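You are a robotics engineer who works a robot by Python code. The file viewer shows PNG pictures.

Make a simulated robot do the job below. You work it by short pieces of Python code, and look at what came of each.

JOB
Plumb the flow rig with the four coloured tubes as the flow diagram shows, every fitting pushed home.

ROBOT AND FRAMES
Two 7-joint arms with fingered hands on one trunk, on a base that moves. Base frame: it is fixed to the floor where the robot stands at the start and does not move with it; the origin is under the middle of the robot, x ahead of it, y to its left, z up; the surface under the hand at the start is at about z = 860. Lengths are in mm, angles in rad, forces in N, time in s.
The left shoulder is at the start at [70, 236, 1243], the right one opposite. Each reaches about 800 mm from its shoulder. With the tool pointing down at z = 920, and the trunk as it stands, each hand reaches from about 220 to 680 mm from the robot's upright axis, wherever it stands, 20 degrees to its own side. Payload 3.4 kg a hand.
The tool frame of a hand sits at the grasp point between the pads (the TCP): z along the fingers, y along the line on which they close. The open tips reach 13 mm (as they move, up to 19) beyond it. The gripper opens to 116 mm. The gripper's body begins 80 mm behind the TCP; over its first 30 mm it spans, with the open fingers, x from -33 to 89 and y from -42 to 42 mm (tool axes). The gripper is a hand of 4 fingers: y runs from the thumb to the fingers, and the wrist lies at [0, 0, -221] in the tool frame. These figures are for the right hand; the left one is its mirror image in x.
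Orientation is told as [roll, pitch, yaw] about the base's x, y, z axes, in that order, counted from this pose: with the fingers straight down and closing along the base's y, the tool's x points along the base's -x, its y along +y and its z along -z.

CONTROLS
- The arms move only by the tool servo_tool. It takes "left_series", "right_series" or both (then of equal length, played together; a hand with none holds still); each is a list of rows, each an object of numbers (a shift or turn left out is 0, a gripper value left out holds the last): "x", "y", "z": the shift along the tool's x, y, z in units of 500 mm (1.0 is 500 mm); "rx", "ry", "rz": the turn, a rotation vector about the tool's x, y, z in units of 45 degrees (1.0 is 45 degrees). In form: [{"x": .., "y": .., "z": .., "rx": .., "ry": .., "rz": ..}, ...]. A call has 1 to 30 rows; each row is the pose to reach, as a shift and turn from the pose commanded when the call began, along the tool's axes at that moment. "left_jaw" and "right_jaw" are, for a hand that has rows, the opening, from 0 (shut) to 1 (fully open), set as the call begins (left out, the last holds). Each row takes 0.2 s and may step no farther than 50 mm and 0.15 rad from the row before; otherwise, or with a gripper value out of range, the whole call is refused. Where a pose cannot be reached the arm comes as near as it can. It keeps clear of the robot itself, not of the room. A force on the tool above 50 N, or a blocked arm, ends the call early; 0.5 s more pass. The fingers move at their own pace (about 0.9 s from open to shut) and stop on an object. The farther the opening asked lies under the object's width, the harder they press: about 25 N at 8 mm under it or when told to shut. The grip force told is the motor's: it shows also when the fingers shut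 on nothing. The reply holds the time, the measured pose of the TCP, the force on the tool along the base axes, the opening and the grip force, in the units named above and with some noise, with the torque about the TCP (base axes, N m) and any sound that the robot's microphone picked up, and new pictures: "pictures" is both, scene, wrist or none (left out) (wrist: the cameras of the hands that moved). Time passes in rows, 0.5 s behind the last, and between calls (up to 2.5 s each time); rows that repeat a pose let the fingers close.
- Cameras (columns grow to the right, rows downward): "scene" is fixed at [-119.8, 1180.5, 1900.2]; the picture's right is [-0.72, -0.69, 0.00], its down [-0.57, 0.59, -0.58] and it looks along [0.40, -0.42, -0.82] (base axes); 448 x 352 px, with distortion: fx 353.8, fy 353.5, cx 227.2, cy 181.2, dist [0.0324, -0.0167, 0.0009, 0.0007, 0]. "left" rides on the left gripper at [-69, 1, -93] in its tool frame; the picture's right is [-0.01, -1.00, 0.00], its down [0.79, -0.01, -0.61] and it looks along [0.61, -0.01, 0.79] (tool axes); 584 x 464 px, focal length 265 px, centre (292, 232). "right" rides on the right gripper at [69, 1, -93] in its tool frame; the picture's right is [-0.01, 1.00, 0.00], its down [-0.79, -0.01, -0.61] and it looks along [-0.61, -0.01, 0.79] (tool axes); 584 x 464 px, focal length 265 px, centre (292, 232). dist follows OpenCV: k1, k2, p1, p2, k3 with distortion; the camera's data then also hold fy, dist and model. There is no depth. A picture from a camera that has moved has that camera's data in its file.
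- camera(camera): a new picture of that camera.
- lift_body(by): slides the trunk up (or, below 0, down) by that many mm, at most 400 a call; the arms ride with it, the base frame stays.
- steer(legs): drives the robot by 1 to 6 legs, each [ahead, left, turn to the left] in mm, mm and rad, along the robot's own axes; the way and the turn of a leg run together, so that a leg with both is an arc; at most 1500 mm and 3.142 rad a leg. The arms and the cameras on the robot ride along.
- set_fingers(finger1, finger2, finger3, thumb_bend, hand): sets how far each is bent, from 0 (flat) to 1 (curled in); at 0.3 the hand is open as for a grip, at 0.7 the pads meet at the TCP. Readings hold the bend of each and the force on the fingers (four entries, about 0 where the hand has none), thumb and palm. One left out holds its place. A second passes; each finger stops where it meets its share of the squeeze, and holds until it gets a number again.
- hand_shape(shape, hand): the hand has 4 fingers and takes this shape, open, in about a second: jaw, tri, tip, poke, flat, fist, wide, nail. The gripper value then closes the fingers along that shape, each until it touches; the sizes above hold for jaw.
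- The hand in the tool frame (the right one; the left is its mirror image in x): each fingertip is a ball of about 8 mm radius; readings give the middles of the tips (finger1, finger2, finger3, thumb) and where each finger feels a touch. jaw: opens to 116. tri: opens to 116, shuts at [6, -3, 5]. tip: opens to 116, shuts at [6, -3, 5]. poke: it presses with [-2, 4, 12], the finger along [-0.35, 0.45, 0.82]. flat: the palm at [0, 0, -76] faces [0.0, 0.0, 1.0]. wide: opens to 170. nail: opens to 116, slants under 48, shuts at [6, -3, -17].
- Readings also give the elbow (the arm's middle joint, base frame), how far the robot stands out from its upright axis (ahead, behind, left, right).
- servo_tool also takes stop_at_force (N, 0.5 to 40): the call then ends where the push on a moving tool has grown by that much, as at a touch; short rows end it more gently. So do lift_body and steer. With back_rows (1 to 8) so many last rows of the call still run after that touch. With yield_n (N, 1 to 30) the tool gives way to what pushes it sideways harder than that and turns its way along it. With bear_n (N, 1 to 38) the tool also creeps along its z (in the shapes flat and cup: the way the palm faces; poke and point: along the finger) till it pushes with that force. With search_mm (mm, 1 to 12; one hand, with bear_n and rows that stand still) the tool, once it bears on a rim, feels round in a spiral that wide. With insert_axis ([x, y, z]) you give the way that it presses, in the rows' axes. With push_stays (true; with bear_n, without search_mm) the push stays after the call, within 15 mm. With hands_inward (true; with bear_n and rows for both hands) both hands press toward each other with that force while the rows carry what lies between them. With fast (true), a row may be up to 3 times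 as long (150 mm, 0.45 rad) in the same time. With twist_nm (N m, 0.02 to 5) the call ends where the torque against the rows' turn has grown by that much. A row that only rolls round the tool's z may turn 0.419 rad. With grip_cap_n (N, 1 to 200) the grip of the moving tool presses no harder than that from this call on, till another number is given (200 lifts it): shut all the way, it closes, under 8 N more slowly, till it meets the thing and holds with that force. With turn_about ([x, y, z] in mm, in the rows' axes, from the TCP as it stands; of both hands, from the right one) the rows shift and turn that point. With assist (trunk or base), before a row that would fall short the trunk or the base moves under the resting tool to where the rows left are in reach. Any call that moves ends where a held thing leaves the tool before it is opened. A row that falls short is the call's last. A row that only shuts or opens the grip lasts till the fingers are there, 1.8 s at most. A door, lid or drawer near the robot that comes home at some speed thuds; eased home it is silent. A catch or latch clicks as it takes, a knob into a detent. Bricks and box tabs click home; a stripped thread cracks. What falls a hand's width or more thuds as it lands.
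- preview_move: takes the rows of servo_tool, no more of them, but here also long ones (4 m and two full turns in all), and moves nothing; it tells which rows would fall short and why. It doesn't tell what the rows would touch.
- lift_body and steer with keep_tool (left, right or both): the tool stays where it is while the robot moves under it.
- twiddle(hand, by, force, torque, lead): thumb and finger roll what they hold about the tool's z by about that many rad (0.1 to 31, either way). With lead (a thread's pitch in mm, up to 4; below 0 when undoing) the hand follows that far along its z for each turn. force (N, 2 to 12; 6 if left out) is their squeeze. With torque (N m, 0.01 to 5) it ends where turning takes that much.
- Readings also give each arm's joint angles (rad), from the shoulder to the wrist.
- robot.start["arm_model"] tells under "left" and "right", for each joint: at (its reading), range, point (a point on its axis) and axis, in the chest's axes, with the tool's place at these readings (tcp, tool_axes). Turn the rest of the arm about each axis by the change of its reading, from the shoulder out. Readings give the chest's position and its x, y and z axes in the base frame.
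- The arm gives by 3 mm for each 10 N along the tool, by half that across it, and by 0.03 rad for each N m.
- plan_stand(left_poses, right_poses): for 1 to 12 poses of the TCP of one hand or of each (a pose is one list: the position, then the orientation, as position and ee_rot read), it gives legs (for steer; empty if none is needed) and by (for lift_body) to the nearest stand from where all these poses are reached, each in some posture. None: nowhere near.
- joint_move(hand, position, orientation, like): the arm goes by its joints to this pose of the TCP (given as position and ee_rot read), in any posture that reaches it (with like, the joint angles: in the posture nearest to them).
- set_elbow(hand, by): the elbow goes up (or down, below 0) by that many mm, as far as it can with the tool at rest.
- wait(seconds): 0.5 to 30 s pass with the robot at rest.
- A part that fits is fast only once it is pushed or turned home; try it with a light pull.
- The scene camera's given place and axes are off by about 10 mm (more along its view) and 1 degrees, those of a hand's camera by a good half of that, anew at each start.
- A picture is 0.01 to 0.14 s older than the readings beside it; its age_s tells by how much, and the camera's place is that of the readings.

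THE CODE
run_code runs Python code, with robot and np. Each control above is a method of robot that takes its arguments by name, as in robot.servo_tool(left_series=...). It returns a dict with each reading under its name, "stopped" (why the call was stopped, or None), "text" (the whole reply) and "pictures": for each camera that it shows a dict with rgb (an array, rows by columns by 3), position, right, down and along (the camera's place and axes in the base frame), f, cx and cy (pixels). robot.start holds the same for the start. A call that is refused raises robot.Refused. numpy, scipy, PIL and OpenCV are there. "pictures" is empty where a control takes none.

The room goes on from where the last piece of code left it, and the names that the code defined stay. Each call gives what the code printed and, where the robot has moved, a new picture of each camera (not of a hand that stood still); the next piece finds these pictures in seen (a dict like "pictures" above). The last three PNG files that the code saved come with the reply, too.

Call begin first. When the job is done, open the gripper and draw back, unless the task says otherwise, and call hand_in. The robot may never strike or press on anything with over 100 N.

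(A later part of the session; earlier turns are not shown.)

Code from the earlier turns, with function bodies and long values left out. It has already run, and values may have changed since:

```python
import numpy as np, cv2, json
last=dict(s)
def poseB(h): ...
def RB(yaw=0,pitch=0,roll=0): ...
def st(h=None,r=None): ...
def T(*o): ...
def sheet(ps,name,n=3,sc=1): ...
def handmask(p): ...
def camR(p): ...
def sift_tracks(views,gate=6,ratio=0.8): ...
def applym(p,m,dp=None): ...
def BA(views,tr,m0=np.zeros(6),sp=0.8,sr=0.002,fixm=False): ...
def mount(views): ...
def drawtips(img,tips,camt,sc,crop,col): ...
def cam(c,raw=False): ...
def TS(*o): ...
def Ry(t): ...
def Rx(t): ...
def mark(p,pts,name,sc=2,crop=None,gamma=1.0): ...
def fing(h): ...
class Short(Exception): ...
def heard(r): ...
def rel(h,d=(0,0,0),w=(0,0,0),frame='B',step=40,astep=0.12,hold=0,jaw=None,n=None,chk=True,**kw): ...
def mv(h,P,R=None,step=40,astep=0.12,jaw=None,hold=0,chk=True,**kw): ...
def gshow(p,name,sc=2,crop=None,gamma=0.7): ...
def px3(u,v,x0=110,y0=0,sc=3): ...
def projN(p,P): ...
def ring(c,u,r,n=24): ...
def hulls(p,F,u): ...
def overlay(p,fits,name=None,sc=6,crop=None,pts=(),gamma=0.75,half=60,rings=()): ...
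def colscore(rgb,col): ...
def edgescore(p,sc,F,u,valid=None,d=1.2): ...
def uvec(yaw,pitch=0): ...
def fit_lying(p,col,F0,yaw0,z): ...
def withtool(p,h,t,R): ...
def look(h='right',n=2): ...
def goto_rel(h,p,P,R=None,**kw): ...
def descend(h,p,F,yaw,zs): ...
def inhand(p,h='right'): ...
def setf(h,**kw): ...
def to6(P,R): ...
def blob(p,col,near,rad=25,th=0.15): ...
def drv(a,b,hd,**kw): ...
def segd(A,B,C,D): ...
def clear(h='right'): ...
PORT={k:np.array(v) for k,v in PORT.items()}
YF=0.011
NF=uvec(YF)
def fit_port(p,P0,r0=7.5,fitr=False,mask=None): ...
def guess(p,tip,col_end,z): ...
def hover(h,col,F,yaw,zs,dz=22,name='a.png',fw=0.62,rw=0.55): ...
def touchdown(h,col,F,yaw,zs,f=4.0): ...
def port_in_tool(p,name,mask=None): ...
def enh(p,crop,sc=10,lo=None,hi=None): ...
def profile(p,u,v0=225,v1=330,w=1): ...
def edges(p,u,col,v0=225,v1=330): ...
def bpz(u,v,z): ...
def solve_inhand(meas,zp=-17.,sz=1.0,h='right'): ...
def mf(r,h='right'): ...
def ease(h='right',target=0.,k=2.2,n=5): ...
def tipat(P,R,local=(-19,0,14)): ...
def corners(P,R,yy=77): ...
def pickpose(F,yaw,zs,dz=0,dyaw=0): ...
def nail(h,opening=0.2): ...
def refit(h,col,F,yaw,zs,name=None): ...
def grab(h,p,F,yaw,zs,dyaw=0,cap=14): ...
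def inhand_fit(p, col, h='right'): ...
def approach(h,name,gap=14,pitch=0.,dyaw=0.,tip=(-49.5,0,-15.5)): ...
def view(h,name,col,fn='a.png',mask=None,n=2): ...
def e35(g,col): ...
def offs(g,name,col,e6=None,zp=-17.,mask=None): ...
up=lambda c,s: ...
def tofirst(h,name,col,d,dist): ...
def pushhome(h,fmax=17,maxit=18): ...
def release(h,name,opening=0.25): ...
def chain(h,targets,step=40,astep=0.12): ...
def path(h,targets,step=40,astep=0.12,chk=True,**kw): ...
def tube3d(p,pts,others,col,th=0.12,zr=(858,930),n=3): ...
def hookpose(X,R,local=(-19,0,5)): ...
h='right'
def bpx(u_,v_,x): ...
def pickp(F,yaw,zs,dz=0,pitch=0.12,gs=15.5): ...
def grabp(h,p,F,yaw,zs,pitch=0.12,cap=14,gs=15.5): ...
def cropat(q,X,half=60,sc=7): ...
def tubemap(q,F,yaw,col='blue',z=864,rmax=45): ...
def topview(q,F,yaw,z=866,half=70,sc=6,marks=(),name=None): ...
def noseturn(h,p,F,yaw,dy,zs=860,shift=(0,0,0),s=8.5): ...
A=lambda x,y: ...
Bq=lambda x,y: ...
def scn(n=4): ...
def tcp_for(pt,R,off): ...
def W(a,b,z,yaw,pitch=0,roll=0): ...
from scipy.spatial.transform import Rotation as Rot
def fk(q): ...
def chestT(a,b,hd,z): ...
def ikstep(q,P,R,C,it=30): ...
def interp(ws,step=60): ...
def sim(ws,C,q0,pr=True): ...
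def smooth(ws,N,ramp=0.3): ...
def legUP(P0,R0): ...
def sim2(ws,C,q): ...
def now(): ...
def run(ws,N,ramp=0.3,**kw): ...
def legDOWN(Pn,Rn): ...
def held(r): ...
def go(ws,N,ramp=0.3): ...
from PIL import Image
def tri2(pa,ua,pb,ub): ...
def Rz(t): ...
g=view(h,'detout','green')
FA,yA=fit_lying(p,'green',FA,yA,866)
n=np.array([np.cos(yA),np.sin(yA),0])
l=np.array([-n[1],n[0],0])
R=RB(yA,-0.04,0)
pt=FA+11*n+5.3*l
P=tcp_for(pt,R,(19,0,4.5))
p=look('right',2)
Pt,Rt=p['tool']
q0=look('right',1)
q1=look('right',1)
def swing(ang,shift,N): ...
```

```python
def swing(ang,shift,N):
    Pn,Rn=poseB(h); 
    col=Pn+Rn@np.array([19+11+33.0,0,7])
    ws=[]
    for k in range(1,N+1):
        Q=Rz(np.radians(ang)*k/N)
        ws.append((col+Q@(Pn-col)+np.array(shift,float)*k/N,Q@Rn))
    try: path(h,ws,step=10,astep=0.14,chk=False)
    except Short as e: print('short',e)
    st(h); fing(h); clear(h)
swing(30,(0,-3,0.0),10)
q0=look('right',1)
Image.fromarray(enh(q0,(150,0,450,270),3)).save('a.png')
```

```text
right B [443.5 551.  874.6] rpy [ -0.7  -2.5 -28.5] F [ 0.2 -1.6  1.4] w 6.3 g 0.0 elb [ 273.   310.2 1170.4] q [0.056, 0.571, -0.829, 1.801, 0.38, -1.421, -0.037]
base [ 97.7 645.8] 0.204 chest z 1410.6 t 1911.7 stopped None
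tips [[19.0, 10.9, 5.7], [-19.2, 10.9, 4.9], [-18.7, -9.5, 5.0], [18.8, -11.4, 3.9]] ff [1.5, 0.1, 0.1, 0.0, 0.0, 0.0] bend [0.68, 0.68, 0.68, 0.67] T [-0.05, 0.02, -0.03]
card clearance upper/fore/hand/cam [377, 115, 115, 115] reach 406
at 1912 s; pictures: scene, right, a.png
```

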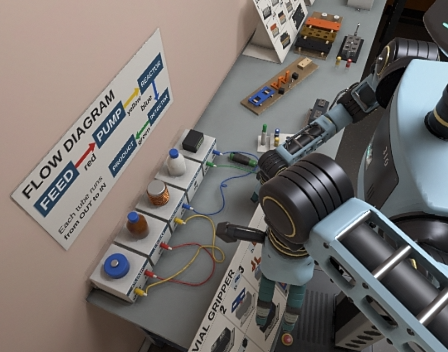

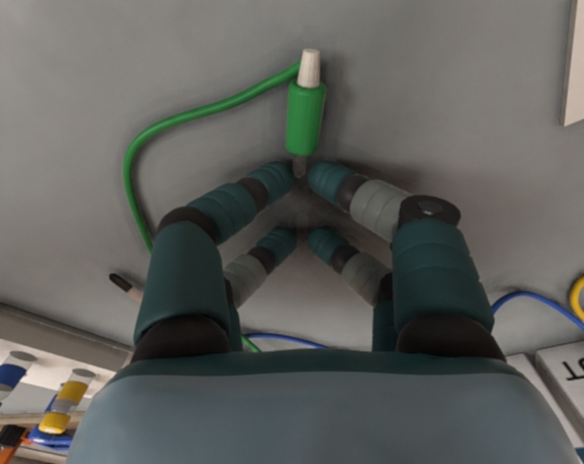

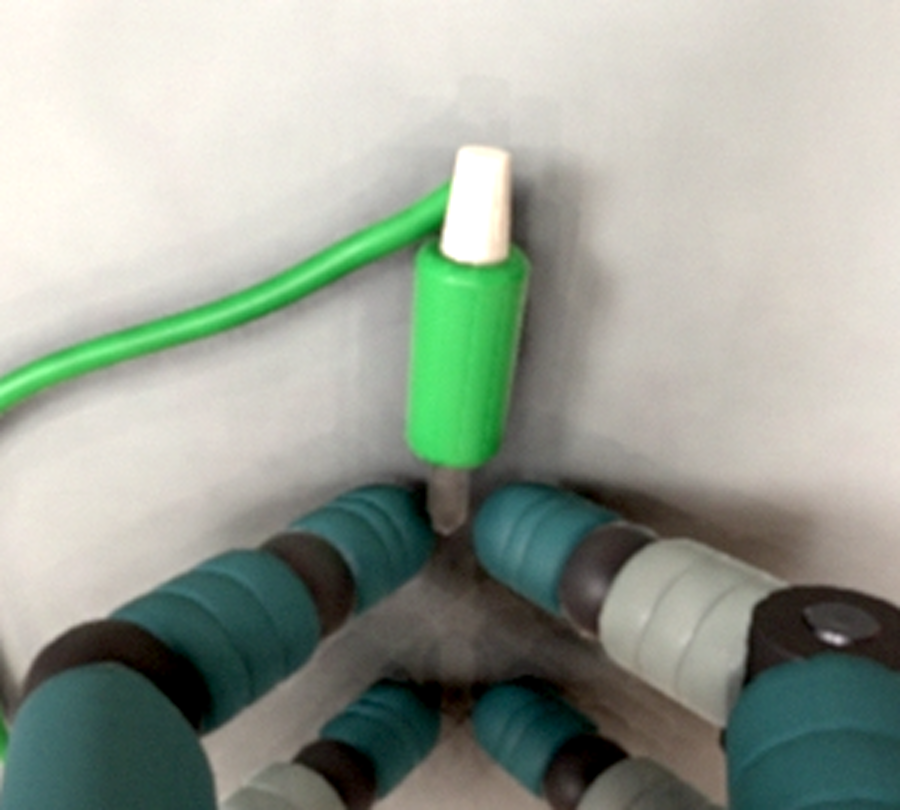

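```python
Pn,Rn=poseB(h)
rel(h,Rn[:,0]*np.array([1,1,0])*4.0+np.array([0,0,0.3]),step=2,chk=False)
swing(35,(0,0,0.0),12)
q0=look('right',1)
rel(h,(0,0,0.3),jaw=0.12,hold=3,chk=False)
rel(h,(0,0,30),step=6); st(h); clear(h)
p=look('right',2)
Image.fromarray(np.hstack([enh(q0,(150,0,450,270),3),enh(p,(150,0,450,270),3)])).save('a.png')
```

```text
right B [446.2 589.2 874.8] rpy [-0.8 -2.2  6.9] F [-0.3 -0.4  1. ] w 6.0 g 0.0 elb [ 306.   326.2 1171.3] q [0.22, 0.543, -1.019, 1.74, 0.431, -1.391, -0.525]
base [ 97.7 645.8] 0.204 chest z 1410.6 t 1915.9 stopped None
tips [[19.2, 10.2, 4.1], [-19.2, 10.9, 4.9], [-18.7, -9.5, 5.0], [18.8, -11.4, 3.9]] ff [1.4, 0.0, 0.0, 0.0, 0.1, 0.0] bend [0.69, 0.68, 0.68, 0.67] T [0.0, 0.04, 0.02]
card clearance upper/fore/hand/cam [357, 84, 84, 84] reach 418
right B [446.9 589.3 905.9] rpy [-0.7 -2.2  6.8] F [-0.5  0.1  0.4] w 14.5 g 0.0 elb [ 310.7  315.8 1176.6] q [0.227, 0.578, -0.997, 1.852, 0.457, -1.477, -0.504]
base [ 97.7 645.8] 0.204 chest z 1410.3 t 1918.7 stopped None
card clearance upper/fore/hand/cam [365, 79, 79, 78] reach 396
at 1919 s; pictures: scene, right, a.png
```

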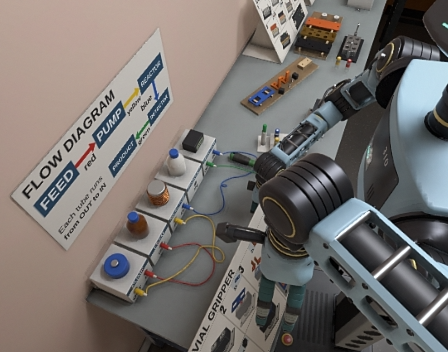

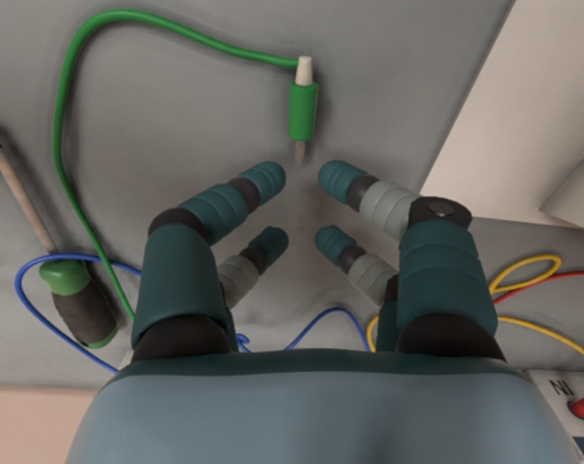

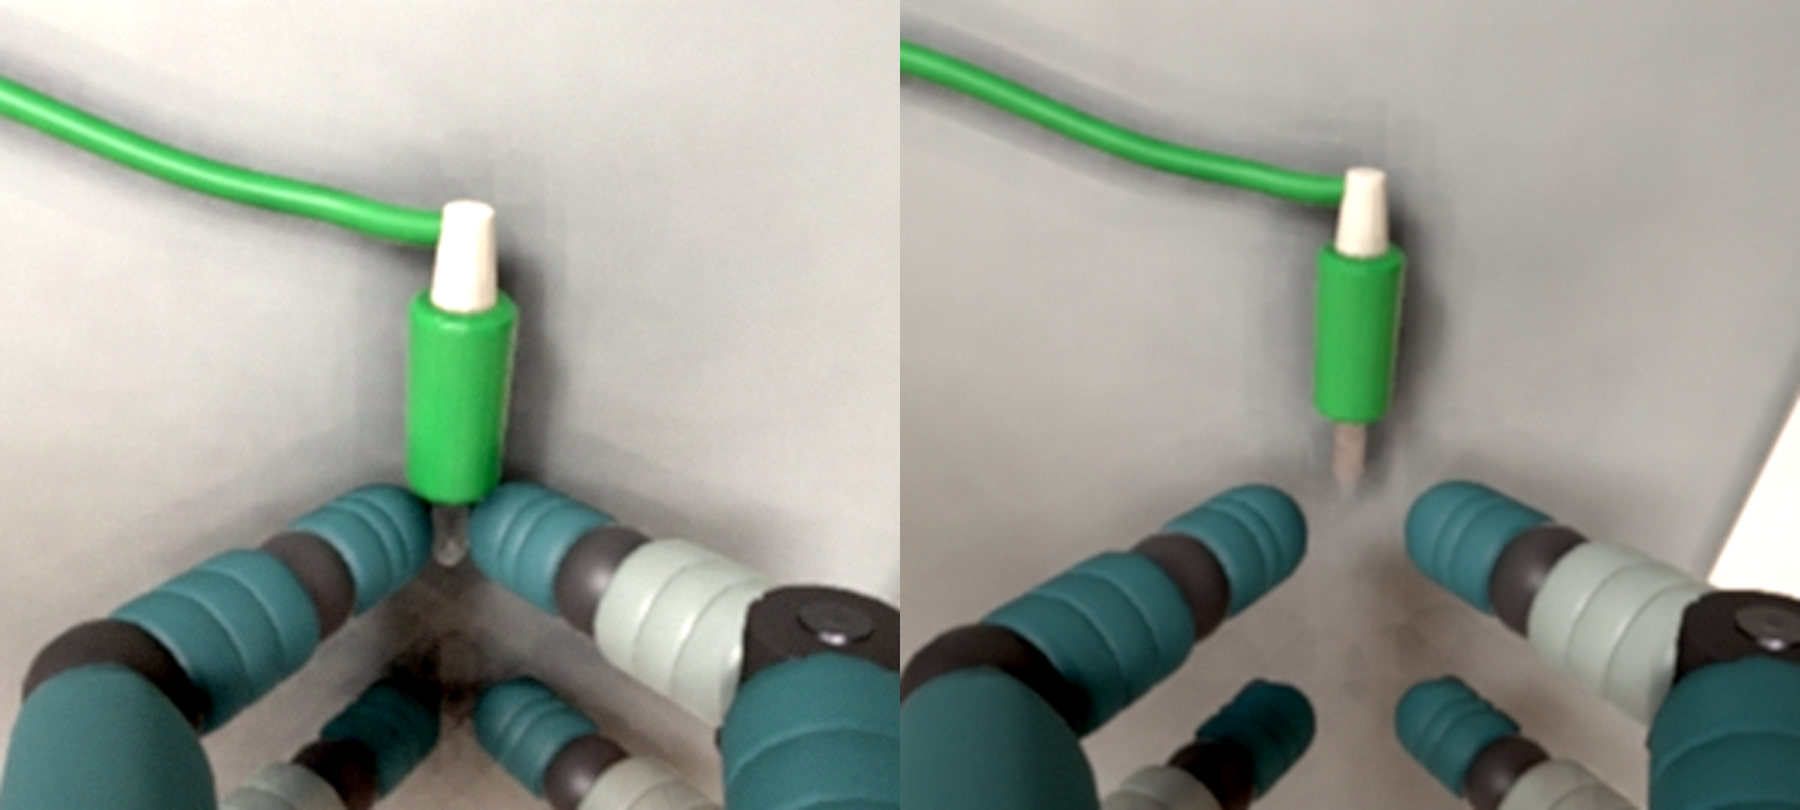

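```python
gA=guess(p,(299.5,164),(305.5,56),866); FA,yA=fit_lying(p,'green',gA[0],gA[1],866); print(gA,FA,np.degrees(yA))
mv(h,np.array([400,535,925.]),RB(yA,0,0),step=15); clear(h)
nail(h,0.19)
P0,R0=pickpose(FA,yA,860,40)
mv(h,P0,R0,step=12,stop_at_force=8); st(h); clear(h)
p,FA,yA=refit(h,'green',FA,yA,860)
P0,R0=pickpose(FA,yA,860,20)
mv(h,P0,R0,step=8); st(h); clear(h)
p,FA,yA=refit(h,'green',FA,yA,860,'t.png')
gshow(p,'r.png',sc=2)
Rp=RB(YF,0,0); Pp=PORT['prod']-10*NF-Rp@np.array([-49.5,0,-14]); print(Pp)
chain(h,[W(400,560,890,3),W(500,560,930,0),(Pp+[-20,0,30],Rp),(Pp,Rp),(Pp+[27,0,0],Rp)],step=30)
```

```text
(array([421.3, 585.7, 866. ]), np.float64(0.06257518482377976)) [420.4 585.1 866. ] 2.988280314901439
card clearance upper/fore/hand/cam [407, 134, 133, 134] reach 341
right B [386.5 583.3 893. ] rpy [0.1 0.3 2.9] F [-0.5 -0.2  0. ] w 22.4 g 0.1 elb [ 277.7  308.8 1177. ] q [0.101, 0.613, -1.023, 1.941, 0.401, -1.461, -0.377]
base [ 97.7 645.8] 0.204 chest z 1410.3 t 1926.8 stopped None
card clearance upper/fore/hand/cam [379, 89, 89, 89] reach 377
fit [417.8 586.1 867. ] 3.7 in tool [-32.1   1.2  26.1]
right B [384.6 583.1 872.6] rpy [0.1 0.1 3.8] F [-0.2 -0.  -0.6] w 22.4 g 0.0 elb [ 278.1  307.5 1173.5] q [0.096, 0.593, -1.044, 1.869, 0.377, -1.398, -0.396]
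base [ 97.7 645.8] 0.204 chest z 1410.3 t 1927.8 stopped None
card clearance upper/fore/hand/cam [378, 95, 95, 95] reach 392
fit [416.9 585.  867. ] 3.6 in tool [-32.9  -0.4   4.9]
[622.  592.3 890. ]
13 every row is in reach
at 1928 s; pictures: scene, right, t.png, r.png
```

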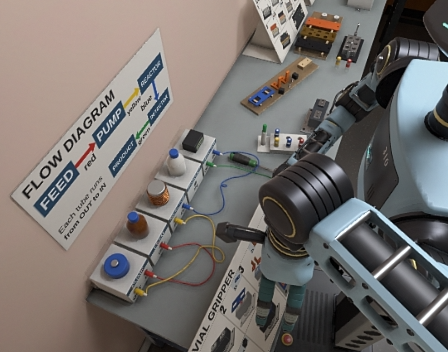

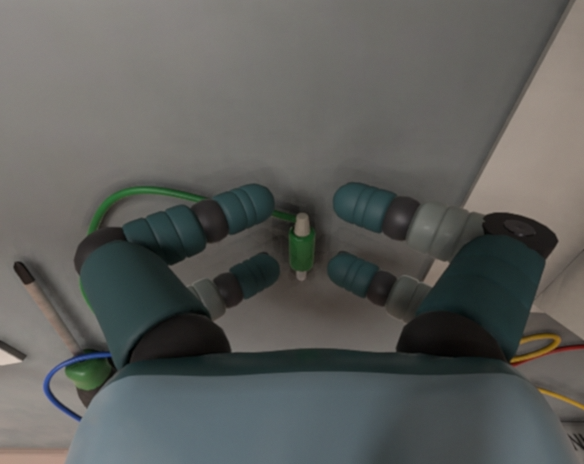

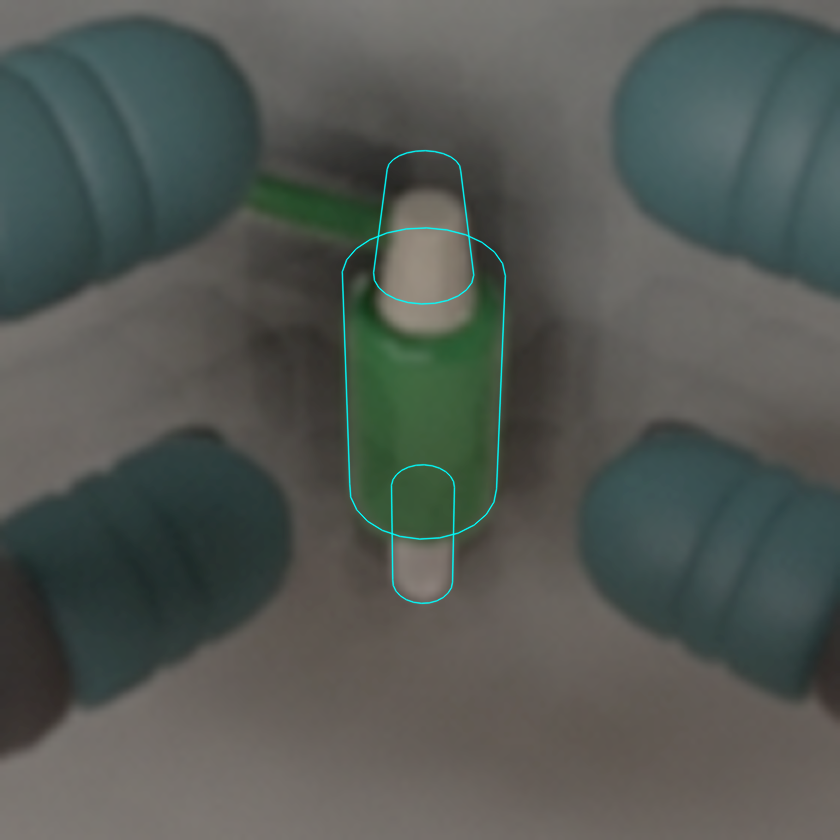

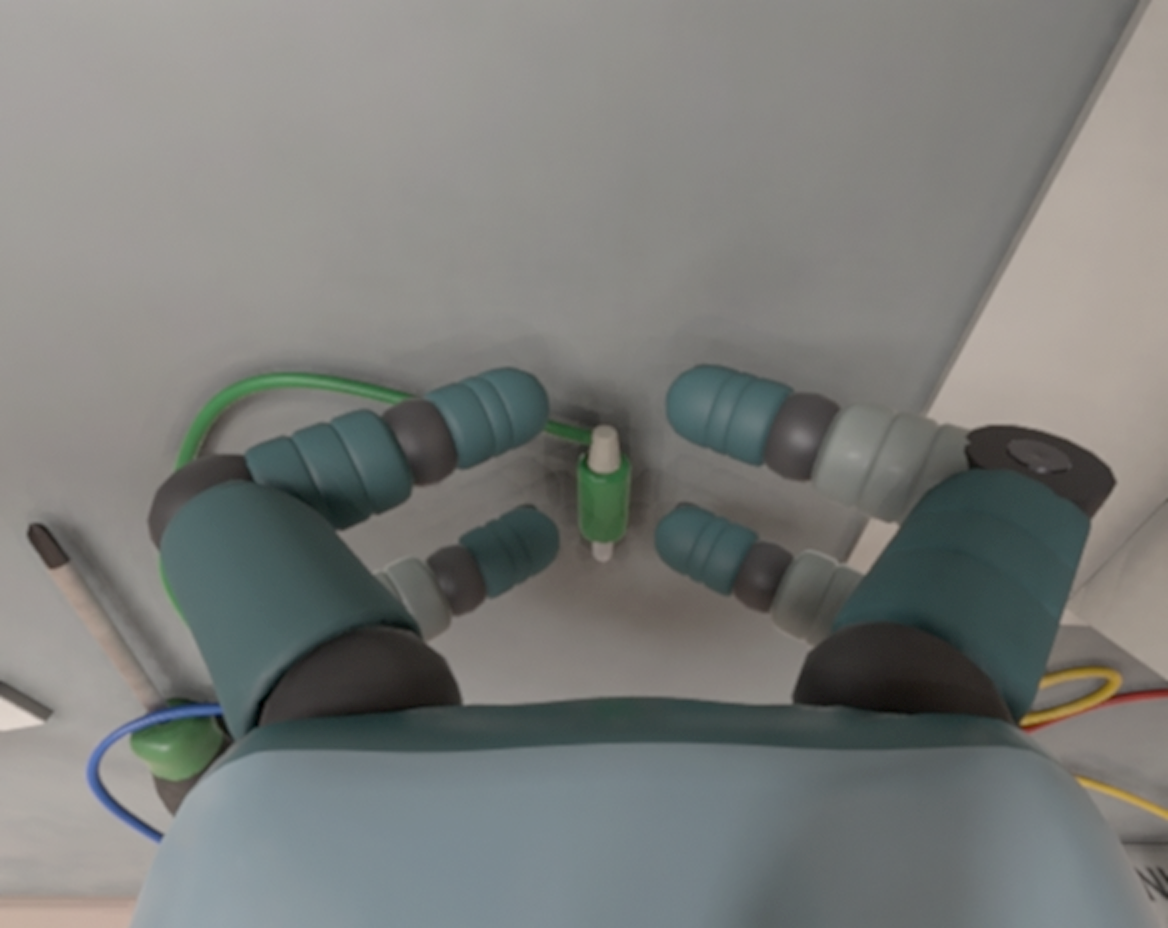

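```python
FA2=FA+0.5*np.array([np.cos(yA),np.sin(yA),0])
out=grab(h,p,FA2,yA,860,cap=14)
Pn,Rn=poseB(h)
path(h,[(Pn+[5,-22,22],Rn),W(490,560,925,0.5),W(600,592,928,0.6)],step=25,astep=0.12)
approach(h,'prod',gap=10,pitch=0.0,tip=(-49.5,0,-14))
g=view(h,'prod','green')
o=offs(g[0],'prod','green',mask=up)
```

```text
STOPPED stopped in row 13 (right hand): the force on the tool changed by as much as was asked; the commanded pose now lies on the row's line, as far along as the tool got
right B [381.2 582.1 851.1] rpy [ 0.1 -0.2  3.8] F [ 0.5 -0.2  1.9] w 22.2 g 0.1 elb [ 275.6  310.3 1171.3] q [0.086, 0.576, -1.059, 1.799, 0.353, -1.335, -0.401]
base [ 97.7 645.8] 0.204 chest z 1410.3 t 1931.9 stopped stopped in row 13 (right hand): the force on the tool changed by as much as was asked; the commanded pose now lies on the row's line, as far along as the tool got
tips [[19.1, 18.9, -16.9], [-19.1, 18.5, -17.0], [-19.2, -19.7, -16.9], [19.0, -19.6, -16.5]] ff [0.1, 0.0, 0.0, 0.1, 1.3, 0.1] bend [0.67, 0.67, 0.67, 0.48] T [-0.01, 0.05, 0.03]
tips [[18.9, 7.9, -18.7], [-19.0, 13.1, -17.8], [-19.0, -13.1, -17.8], [18.6, -5.5, -18.1]] ff [0.0, 5.5, 6.5, 0.1, 0.0, 0.0] bend [0.76, 0.72, 0.72, 0.54] T [-0.0, -0.06, -0.01]
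>> stopped in row 2 (right hand): the held thing left the tool; the commanded pose is now the measured one
STOPPED stopped in row 2 (right hand): the held thing left the tool; the commanded pose is now the measured one
right B [381.1 582.1 855.7] rpy [ 0.1 -0.5  3.8] F [-0.1  0.5 -0.6] w 2.9 g 4.6 elb [ 272.1  310.6 1167.6] q [0.086, 0.579, -1.058, 1.813, 0.353, -1.344, -0.398]
base [ 97.7 645.8] 0.204 chest z 1410.3 t 1935.4 stopped stopped in row 2 (right hand): the held thing left the tool; the commanded pose is now the measured one
Traceback (most recent call last):
  File "code256", line 2, in <module>
    out=grab(h,p,FA2,yA,860,cap=14)
  File "code83", line 9, in grab
    r=rel(h,(0,0,8),step=8,hold=1); r=rel(h,jaw=0.0,hold=3,grip_cap_n=cap); fing(h); print(r.get(h+'_touch'))
  File "code26", line 18, in rel
    if r['stopped'] or np.linalg.norm(e)>7: st(h); raise Short(str(e))
                                                   ^^^^^^^^^^^^^^^^^^^
Short: [-1.5 -0.4 -2.3]
at 1935 s; pictures: scene, right
```

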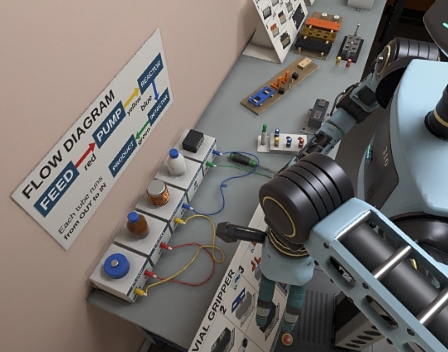

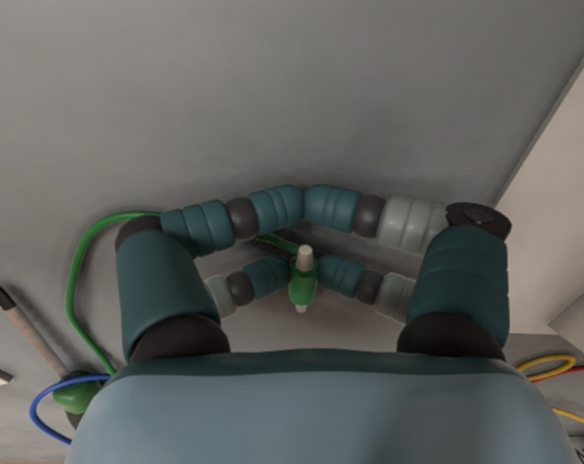

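```python
fing(h)
rel(h,(0,0,2),jaw=0.19,hold=4,chk=False)
P0,R0=pickp(FA,yA,860,20,0.08)
mv(h,P0,R0,step=6); st(h); clear(h)
p,FA,yA=refit(h,'green',FA,yA,860,'t.png')
gshow(p,'r.png',sc=2)
```

```text
tips [[18.9, 7.9, -18.7], [-19.0, 13.1, -17.8], [-19.0, -13.1, -17.8], [18.6, -5.5, -18.1]] ff [0.1, 4.0, 4.3, 0.0, 0.0, 0.0] bend [0.76, 0.72, 0.72, 0.54] T [-0.02, 0.02, 0.02]
right B [382.  583.7 873.5] rpy [-0.   4.6  3.8] F [ 0.5 -0.7  0.1] w 21.9 g 0.0 elb [ 284.   309.5 1172.5] q [0.119, 0.581, -1.023, 1.838, 0.473, -1.433, -0.44]
base [ 97.7 645.8] 0.204 chest z 1410.3 t 1937.6 stopped None
card clearance upper/fore/hand/cam [375, 89, 89, 89] reach 399
fit [417.4 585.2 867. ] -1.9 in tool [-36.4   0.    3.5]
at 1938 s; pictures: scene, right, t.png, r.png
```

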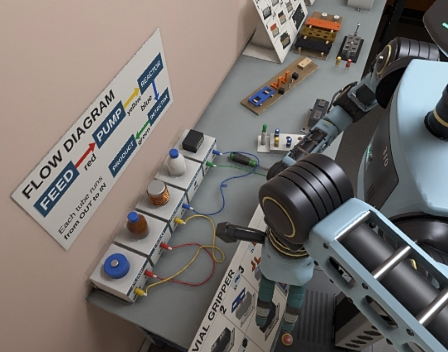

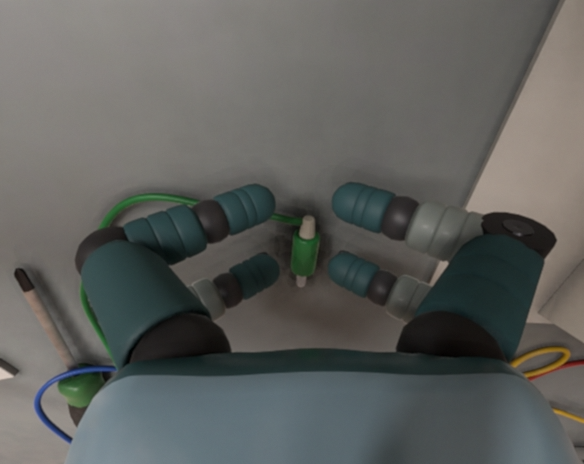

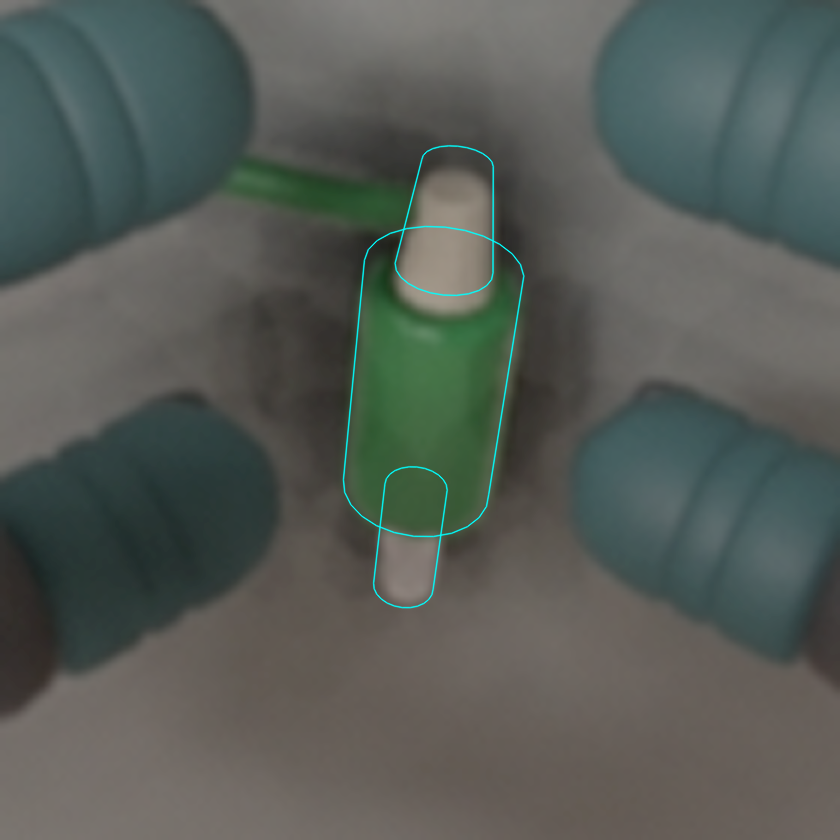

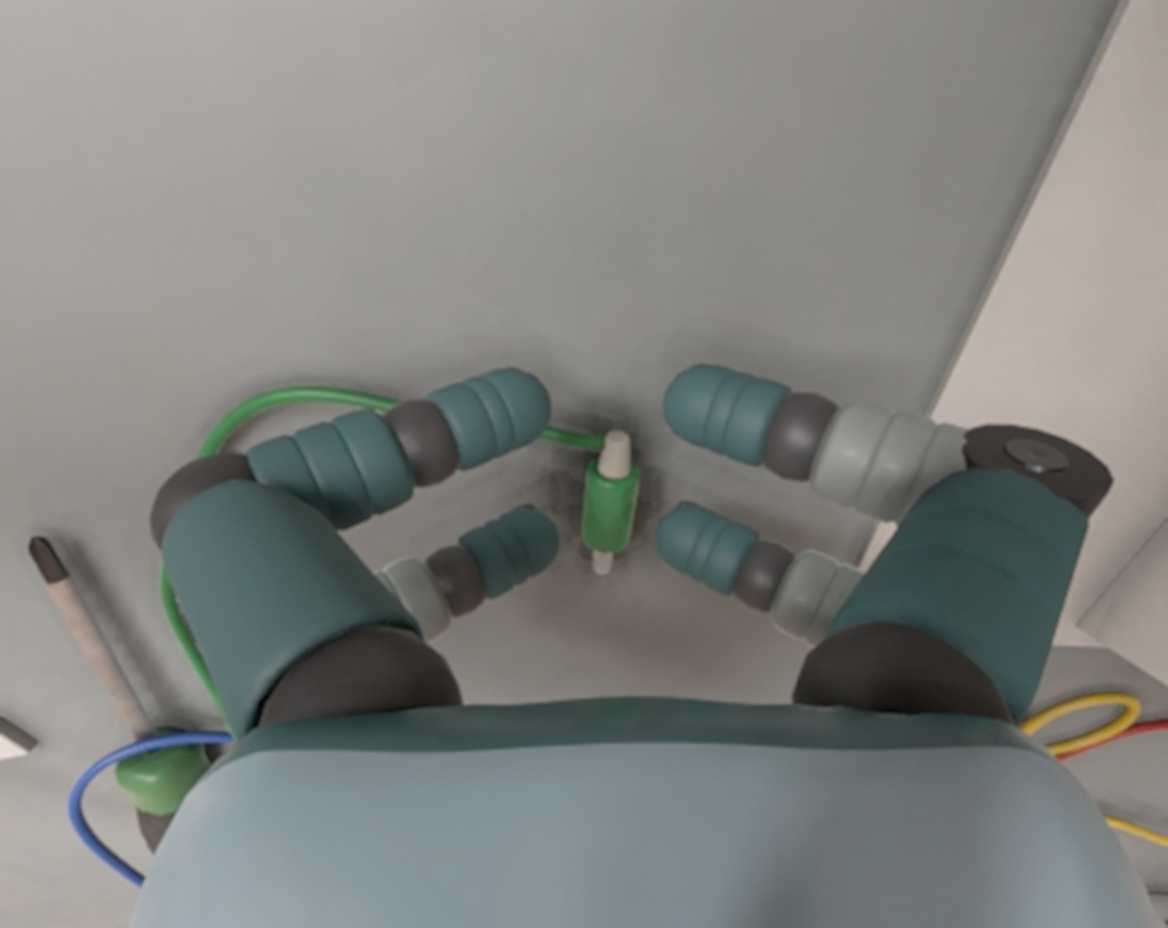

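```python
FA2=FA+0.3*np.array([np.cos(yA),np.sin(yA),0])
try: out=grabp(h,p,FA2,yA,860,pitch=0.08,cap=14)
except Short as e:
    print('short',e); rel(h,(0,0,3),jaw=0.0,hold=3,grip_cap_n=14,chk=False)
fing(h); st(h)
if held(last):
    Pn,Rn=poseB(h)
    path(h,[(Pn+[5,-22,22],Rn),W(490,560,928,0.5,0.08),W(600,592,930,0.6,0.08)],step=25,astep=0.12)
    approach(h,'prod',gap=10,pitch=0.08,tip=(-48.5,0,-16.5))
    g=view(h,'prod','green')
    o=offs(g[0],'prod','green',mask=up)
```

```text
STOPPED stopped in row 13 (right hand): the force on the tool changed by as much as was asked; the commanded pose now lies on the row's line, as far along as the tool got
right B [381.9 586.5 853.2] rpy [ 0.3  4.8 -1.7] F [-0.4 -0.3  1.8] w 21.7 g 0.0 elb [ 278.7  321.2 1163.3] q [0.099, 0.541, -1.009, 1.758, 0.457, -1.379, -0.382]
base [ 97.7 645.8] 0.204 chest z 1410.3 t 1941.9 stopped stopped in row 13 (right hand): the force on the tool changed by as much as was asked; the commanded pose now lies on the row's line, as far along as the tool got
tips [[18.5, 18.8, -15.8], [-18.7, 18.9, -16.1], [-18.5, -19.3, -17.4], [19.6, -19.0, -17.3]] ff [0.0, 1.2, 0.8, 0.0, 0.1, 0.0] bend [0.68, 0.68, 0.67, 0.48] T [-0.0, -0.03, 0.0]
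touch err -0.4
tips [[19.1, 7.6, -18.1], [-18.8, 12.7, -18.5], [-19.1, -12.8, -17.8], [18.8, -6.2, -18.2]] ff [0.1, 6.0, 8.3, 0.0, 0.0, 0.1] bend [0.76, 0.72, 0.72, 0.55] T [-0.02, -0.08, -0.04]
tips [[18.8, 5.6, -19.0], [-18.9, 11.7, -17.6], [-19.4, -11.5, -18.3], [18.5, -5.2, -19.0]] ff [0.1, 13.4, 14.1, 0.1, 0.0, 0.0] bend [0.77, 0.73, 0.73, 0.56] T [0.01, -0.08, 0.01]
tips [[18.8, 5.6, -19.0], [-18.9, 11.7, -17.6], [-19.4, -11.5, -18.3], [18.5, -5.2, -19.0]] ff [0.0, 12.4, 12.4, 0.1, 0.0, 0.0] bend [0.77, 0.73, 0.73, 0.56] T [0.02, 0.03, 0.0]
[None, [-18.4, 7.6, -17.8], [-18.8, -7.6, -18.5], None]
tips [[18.8, 5.6, -19.0], [-18.9, 11.7, -17.6], [-19.4, -11.5, -18.3], [18.5, -5.2, -19.0]] ff [0.0, 12.4, 12.4, 0.1, 0.0, 0.0] bend [0.77, 0.73, 0.73, 0.56] T [0.02, 0.03, 0.0]
right B [381.7 585.6 859.8] rpy [ 0.3  4.9 -1.7] F [-0.3 -0.2 -0.4] w 1.3 g 13.9 elb [ 278.5  316.1 1167.6] q [0.099, 0.552, -1.004, 1.784, 0.463, -1.396, -0.377]
base [ 97.7 645.8] 0.204 chest z 1410.3 t 1946.8 stopped None
  hold 12.4 12.4 gap 23.2 t 1946.8 []
right B [623.  591.6 890.6] rpy [0.1 4.4 0.8] F [-0.2 -0.2 -0.4] w 1.3 g 14.5 elb [ 403.   421.1 1210.4] q [0.674, 0.246, -0.874, 0.929, 0.721, -1.374, -0.911]
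base [ 97.7 645.8] 0.204 chest z 1410.3 t 1952.9 stopped None
card clearance upper/fore/hand/cam [260, 194, 236, 210] reach 544
tips [[18.8, 5.6, -19.0], [-18.9, 11.7, -17.6], [-19.4, -11.5, -18.3], [18.5, -5.2, -19.0]] ff [0.0, 12.4, 12.4, 0.0, 0.0, 0.1] bend [0.77, 0.73, 0.73, 0.56] T [0.01, 0.03, 0.0]
port [681.5 592.3 904.2] tool [-57.1  -0.1 -18.6] 0.55 px [303.3 322.9]
col [(236.4, 0.04), (240.7, -0.07), (265.8, 0.09), (303.4, -0.06)] lum [(236.2, -0.13), (241.2, 0.34), (245.0, 0.15), (265.3, -0.41), (268.0, 0.1), (303.4, 0.13), (313.2, -0.26), (315.4, 0.14), (317.8, -0.3)]
F [-33.2   0.  -16.7] pitch -1.2 tip [-47.2   0.  -16.4] res [ 0. -0. -0.]
{'e3': 265.8, 'e5': 303.4} port-tip (a,b,z) [ 9.1 -0.   1.5] world pitch -5.6 ring score 0.59
at 1953 s; pictures: scene, right, a.png
```

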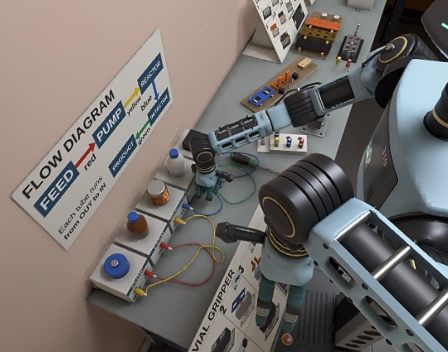

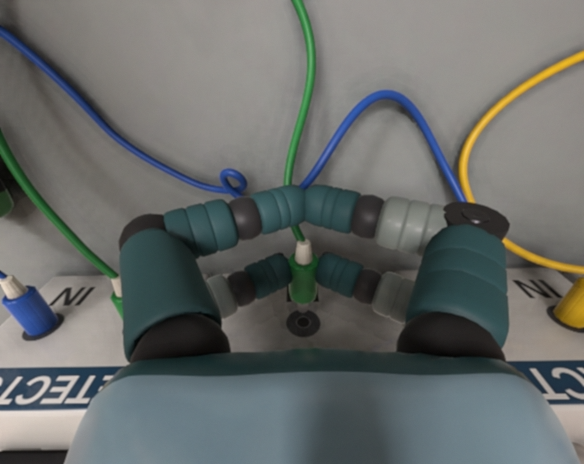

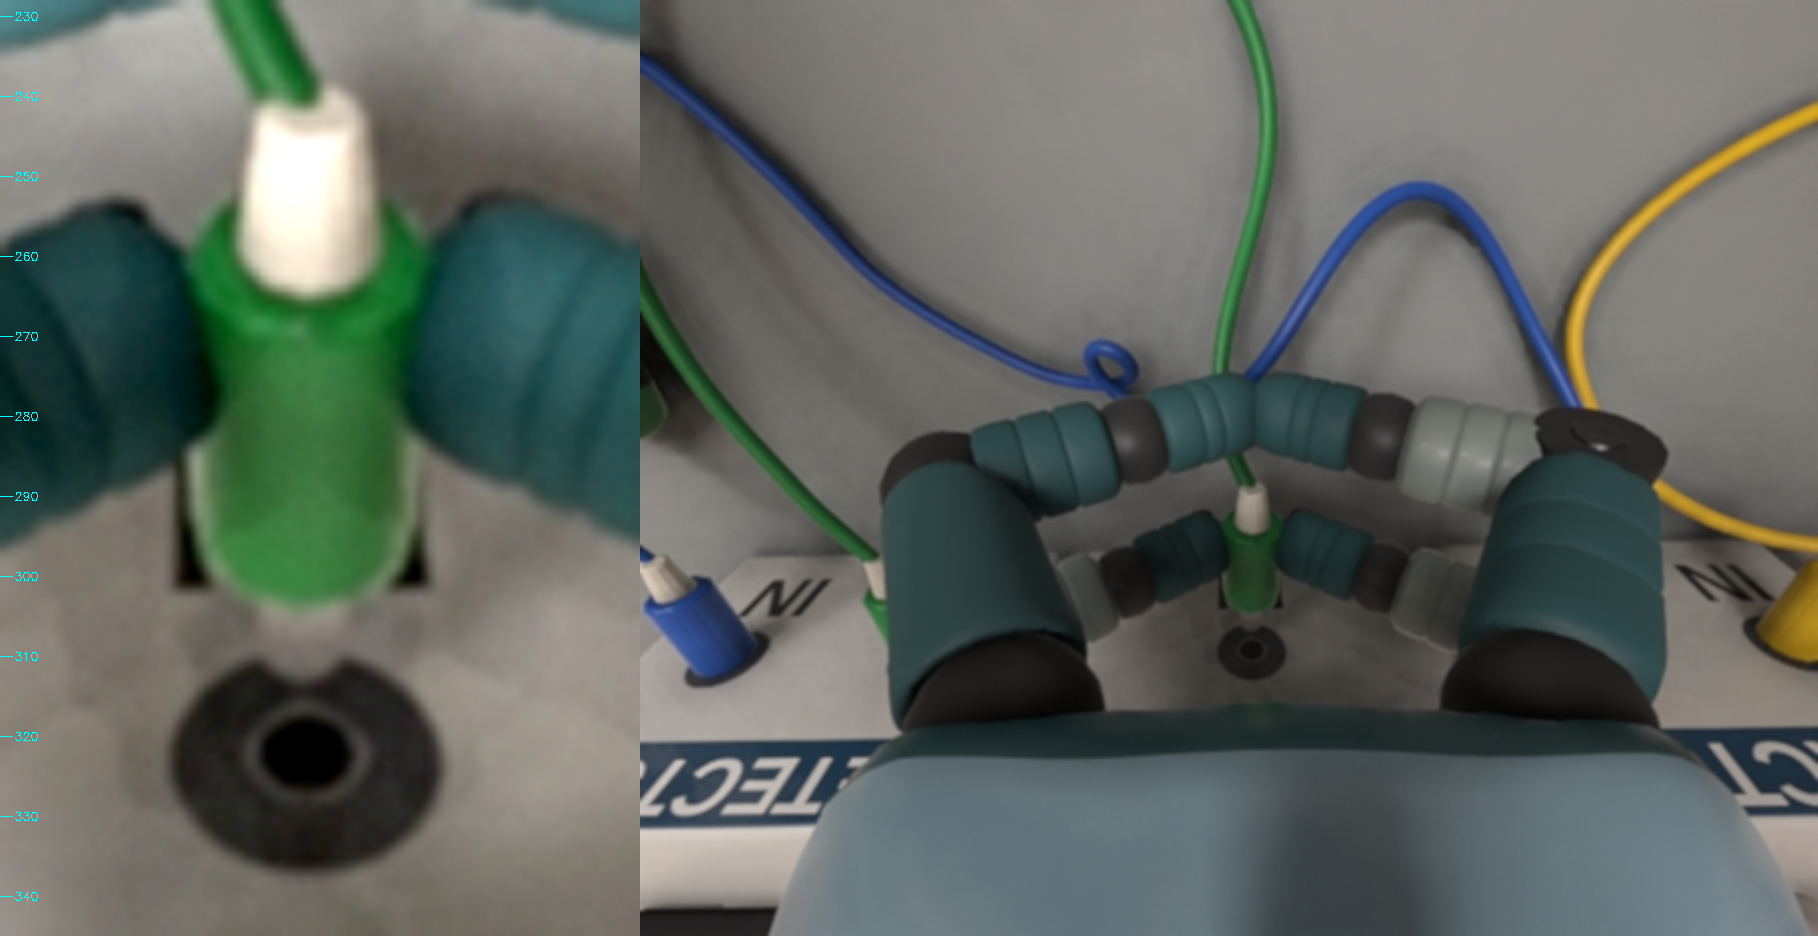

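```python
Pn,Rn=poseB(h)
piv=Pn+Rn@np.array([-47.2,0,-16.4]); ax=Rn[:,1]
ws=[]
for k in range(1,4):
    Q=Rot.from_rotvec(-ax*0.095*k/3).as_matrix()
    ws.append((piv+Q@(Pn-piv)+np.array([2.5,0,2.9])*k/3,Q@Rn))
path(h,ws+[ws[-1]],step=5,astep=0.05); st(h); fing(h)
g1=look('right',1); o=offs(g1,'prod','green',mask=up)
Image.fromarray(enh(g1,(265,228,345,345),8)).save('a.png')
```

```text
right B [626.7 591.8 889.3] rpy [-0.1 -0.7  0.7] F [ 0.4 -0.6  0.3] w 1.3 g 14.0 elb [ 395.6  408.2 1204.3] q [0.627, 0.29, -0.892, 1.04, 0.656, -1.326, -0.843]
base [ 97.7 645.8] 0.204 chest z 1410.3 t 1953.9 stopped None
tips [[18.8, 5.6, -19.0], [-18.9, 11.7, -17.6], [-19.4, -11.5, -18.3], [18.5, -5.2, -19.0]] ff [0.1, 12.4, 12.4, 0.0, 0.1, 0.0] bend [0.77, 0.73, 0.73, 0.56] T [0.02, -0.01, 0.01]
F [-33.4   0.  -16.7] pitch -1.4 tip [-47.4   0.  -16.3] res [0. 0. 0.]
{'e3': 266.3, 'e5': 303.7} port-tip (a,b,z) [ 7.6  0.1 -2. ] world pitch -0.6 ring score 0.55
at 1954 s; pictures: scene, right, a.png
```

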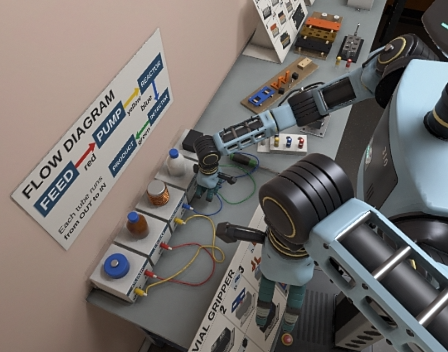

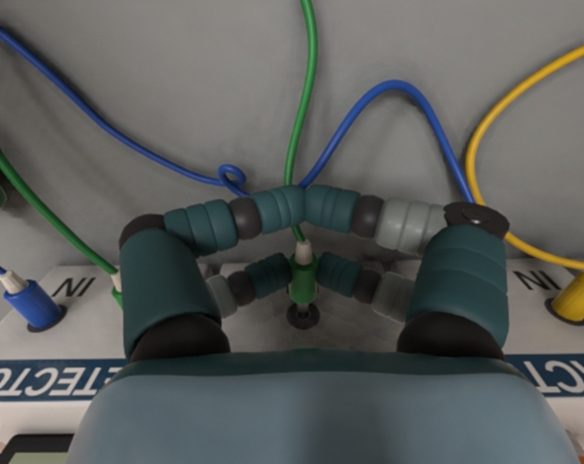

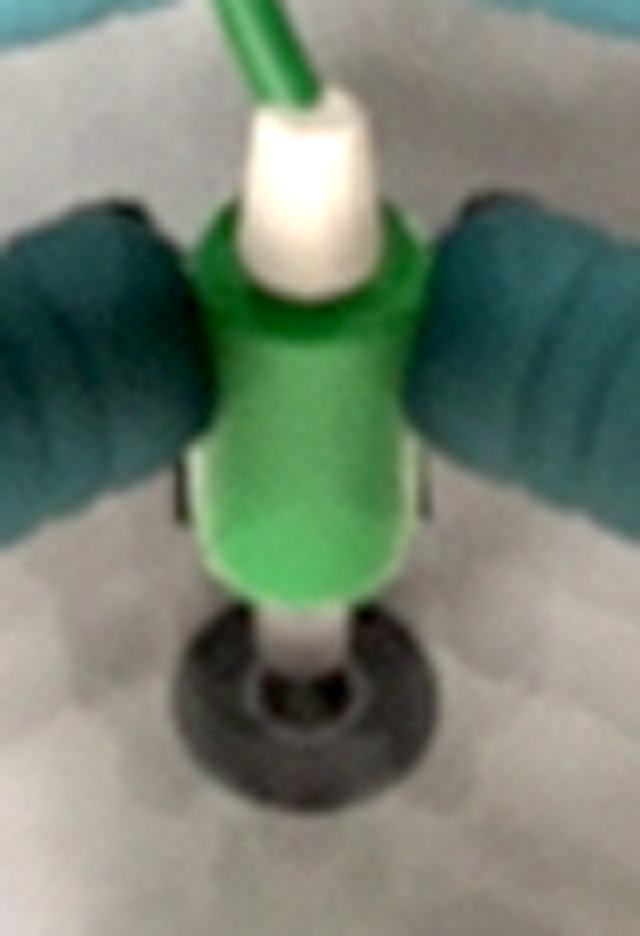

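```python
o=tofirst(h,'prod','green',(0,0.1,-0.7),5.5)
fing(h)
```

```text
right B [634.3 591.6 887.7] rpy [ 0.  -0.8  0.8] F [-1.1  0.5 -1. ] w 1.3 g 13.9 elb [ 399.6  419.7 1207.1] q [0.653, 0.265, -0.888, 0.972, 0.663, -1.306, -0.873]
base [ 97.7 645.8] 0.204 chest z 1410.3 t 1957.9 stopped None
advance [ 8.7 -0.3 -1. ]
F [-33.7   0.  -17. ] pitch 0.0 tip [-47.7   0.  -17. ] res [0. 0. 0.]
{'e3': 266.2, 'e5': 304.4} port-tip (a,b,z) [-1.3  0.3 -1.1] world pitch 0.9 ring score 0.5
tips [[18.8, 5.6, -19.0], [-18.9, 11.7, -17.6], [-19.4, -11.5, -18.3], [18.5, -5.2, -19.0]] ff [0.0, 12.8, 12.3, 0.0, 0.1, 0.0] bend [0.77, 0.73, 0.73, 0.56] T [0.02, -0.05, 0.0]
at 1958 s; pictures: scene, right, a.png
```

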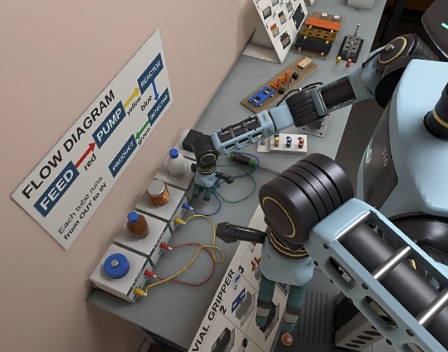

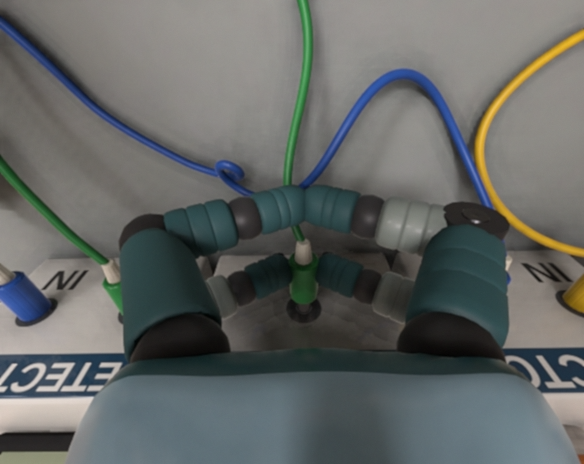

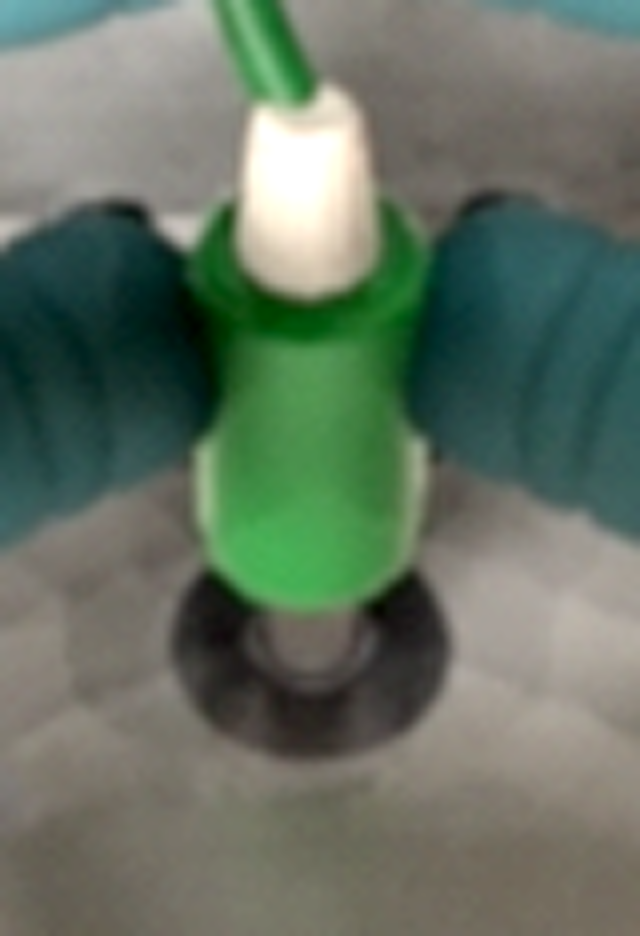

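```python
ok=pushhome(h); print(ok); st(h); fing(h)
g1=look('right',1)
Image.fromarray(enh(g1,(265,228,345,345),8)).save('a.png')
```

```text
0 [1.6 0.2 1.9] [-1.7  0.3 -0.1] [12.7, 12.4]
1 [ 3.1 -0.6 -0.1] [-3.7  0.4 -0.2] [12.8, 12.4]
2 [ 4.7 -0.5  1.5] [-3.4  0.4 -0.5] [19.9, 19.4]
3 [5.2 1.8 0.8] [-4.2 -0.5 -0.2] [19.3, 20.0]
4 [6.9 0.9 1.3] [-6.5 -0.8 -0. ] [19.4, 20.0]
5 [7.  1.4 0. ] [-8.5 -0.3 -0. ] [19.4, 19.8]
6 [8.8 1.4 0.4] [-10.   -0.6  -0.3] [19.4, 20.0]
7 [8.9 1.4 0.6] [-12.9  -0.9  -0. ] [19.0, 20.3]
>> heard: snap
8 [11.8  1.6 -0.6] [-9.9 -0.7 -0.5] [19.1, 20.2]
9 [12.9  1.   0. ] [-11.2  -0.5  -0.4] [19.5, 19.9]
10 [13.2  1.  -0.2] [-13.9  -0.7  -0.5] [19.1, 20.2]
11 [13.4  1.  -0.1] [-16.6  -0.2  -1.8] [19.1, 19.7]
True
right B [647.8 592.5 887.6] rpy [-0.1 -1.   0.8] F [-17.7  -0.7  -2. ] w 0.6 g 21.2 elb [ 408.6  432.5 1213.4] q [0.707, 0.215, -0.883, 0.838, 0.672, -1.271, -0.927]
base [ 97.7 645.8] 0.204 chest z 1410.7 t 1971.8 stopped None
tips [[19.2, 4.9, -18.6], [-18.9, 11.7, -17.6], [-19.4, -11.5, -18.3], [19.8, -4.3, -18.8]] ff [0.0, 19.1, 19.7, 0.0, 0.0, 0.0] bend [0.77, 0.73, 0.73, 0.56] T [-0.02, -0.24, 0.0]
at 1972 s; pictures: scene, right, a.png
```

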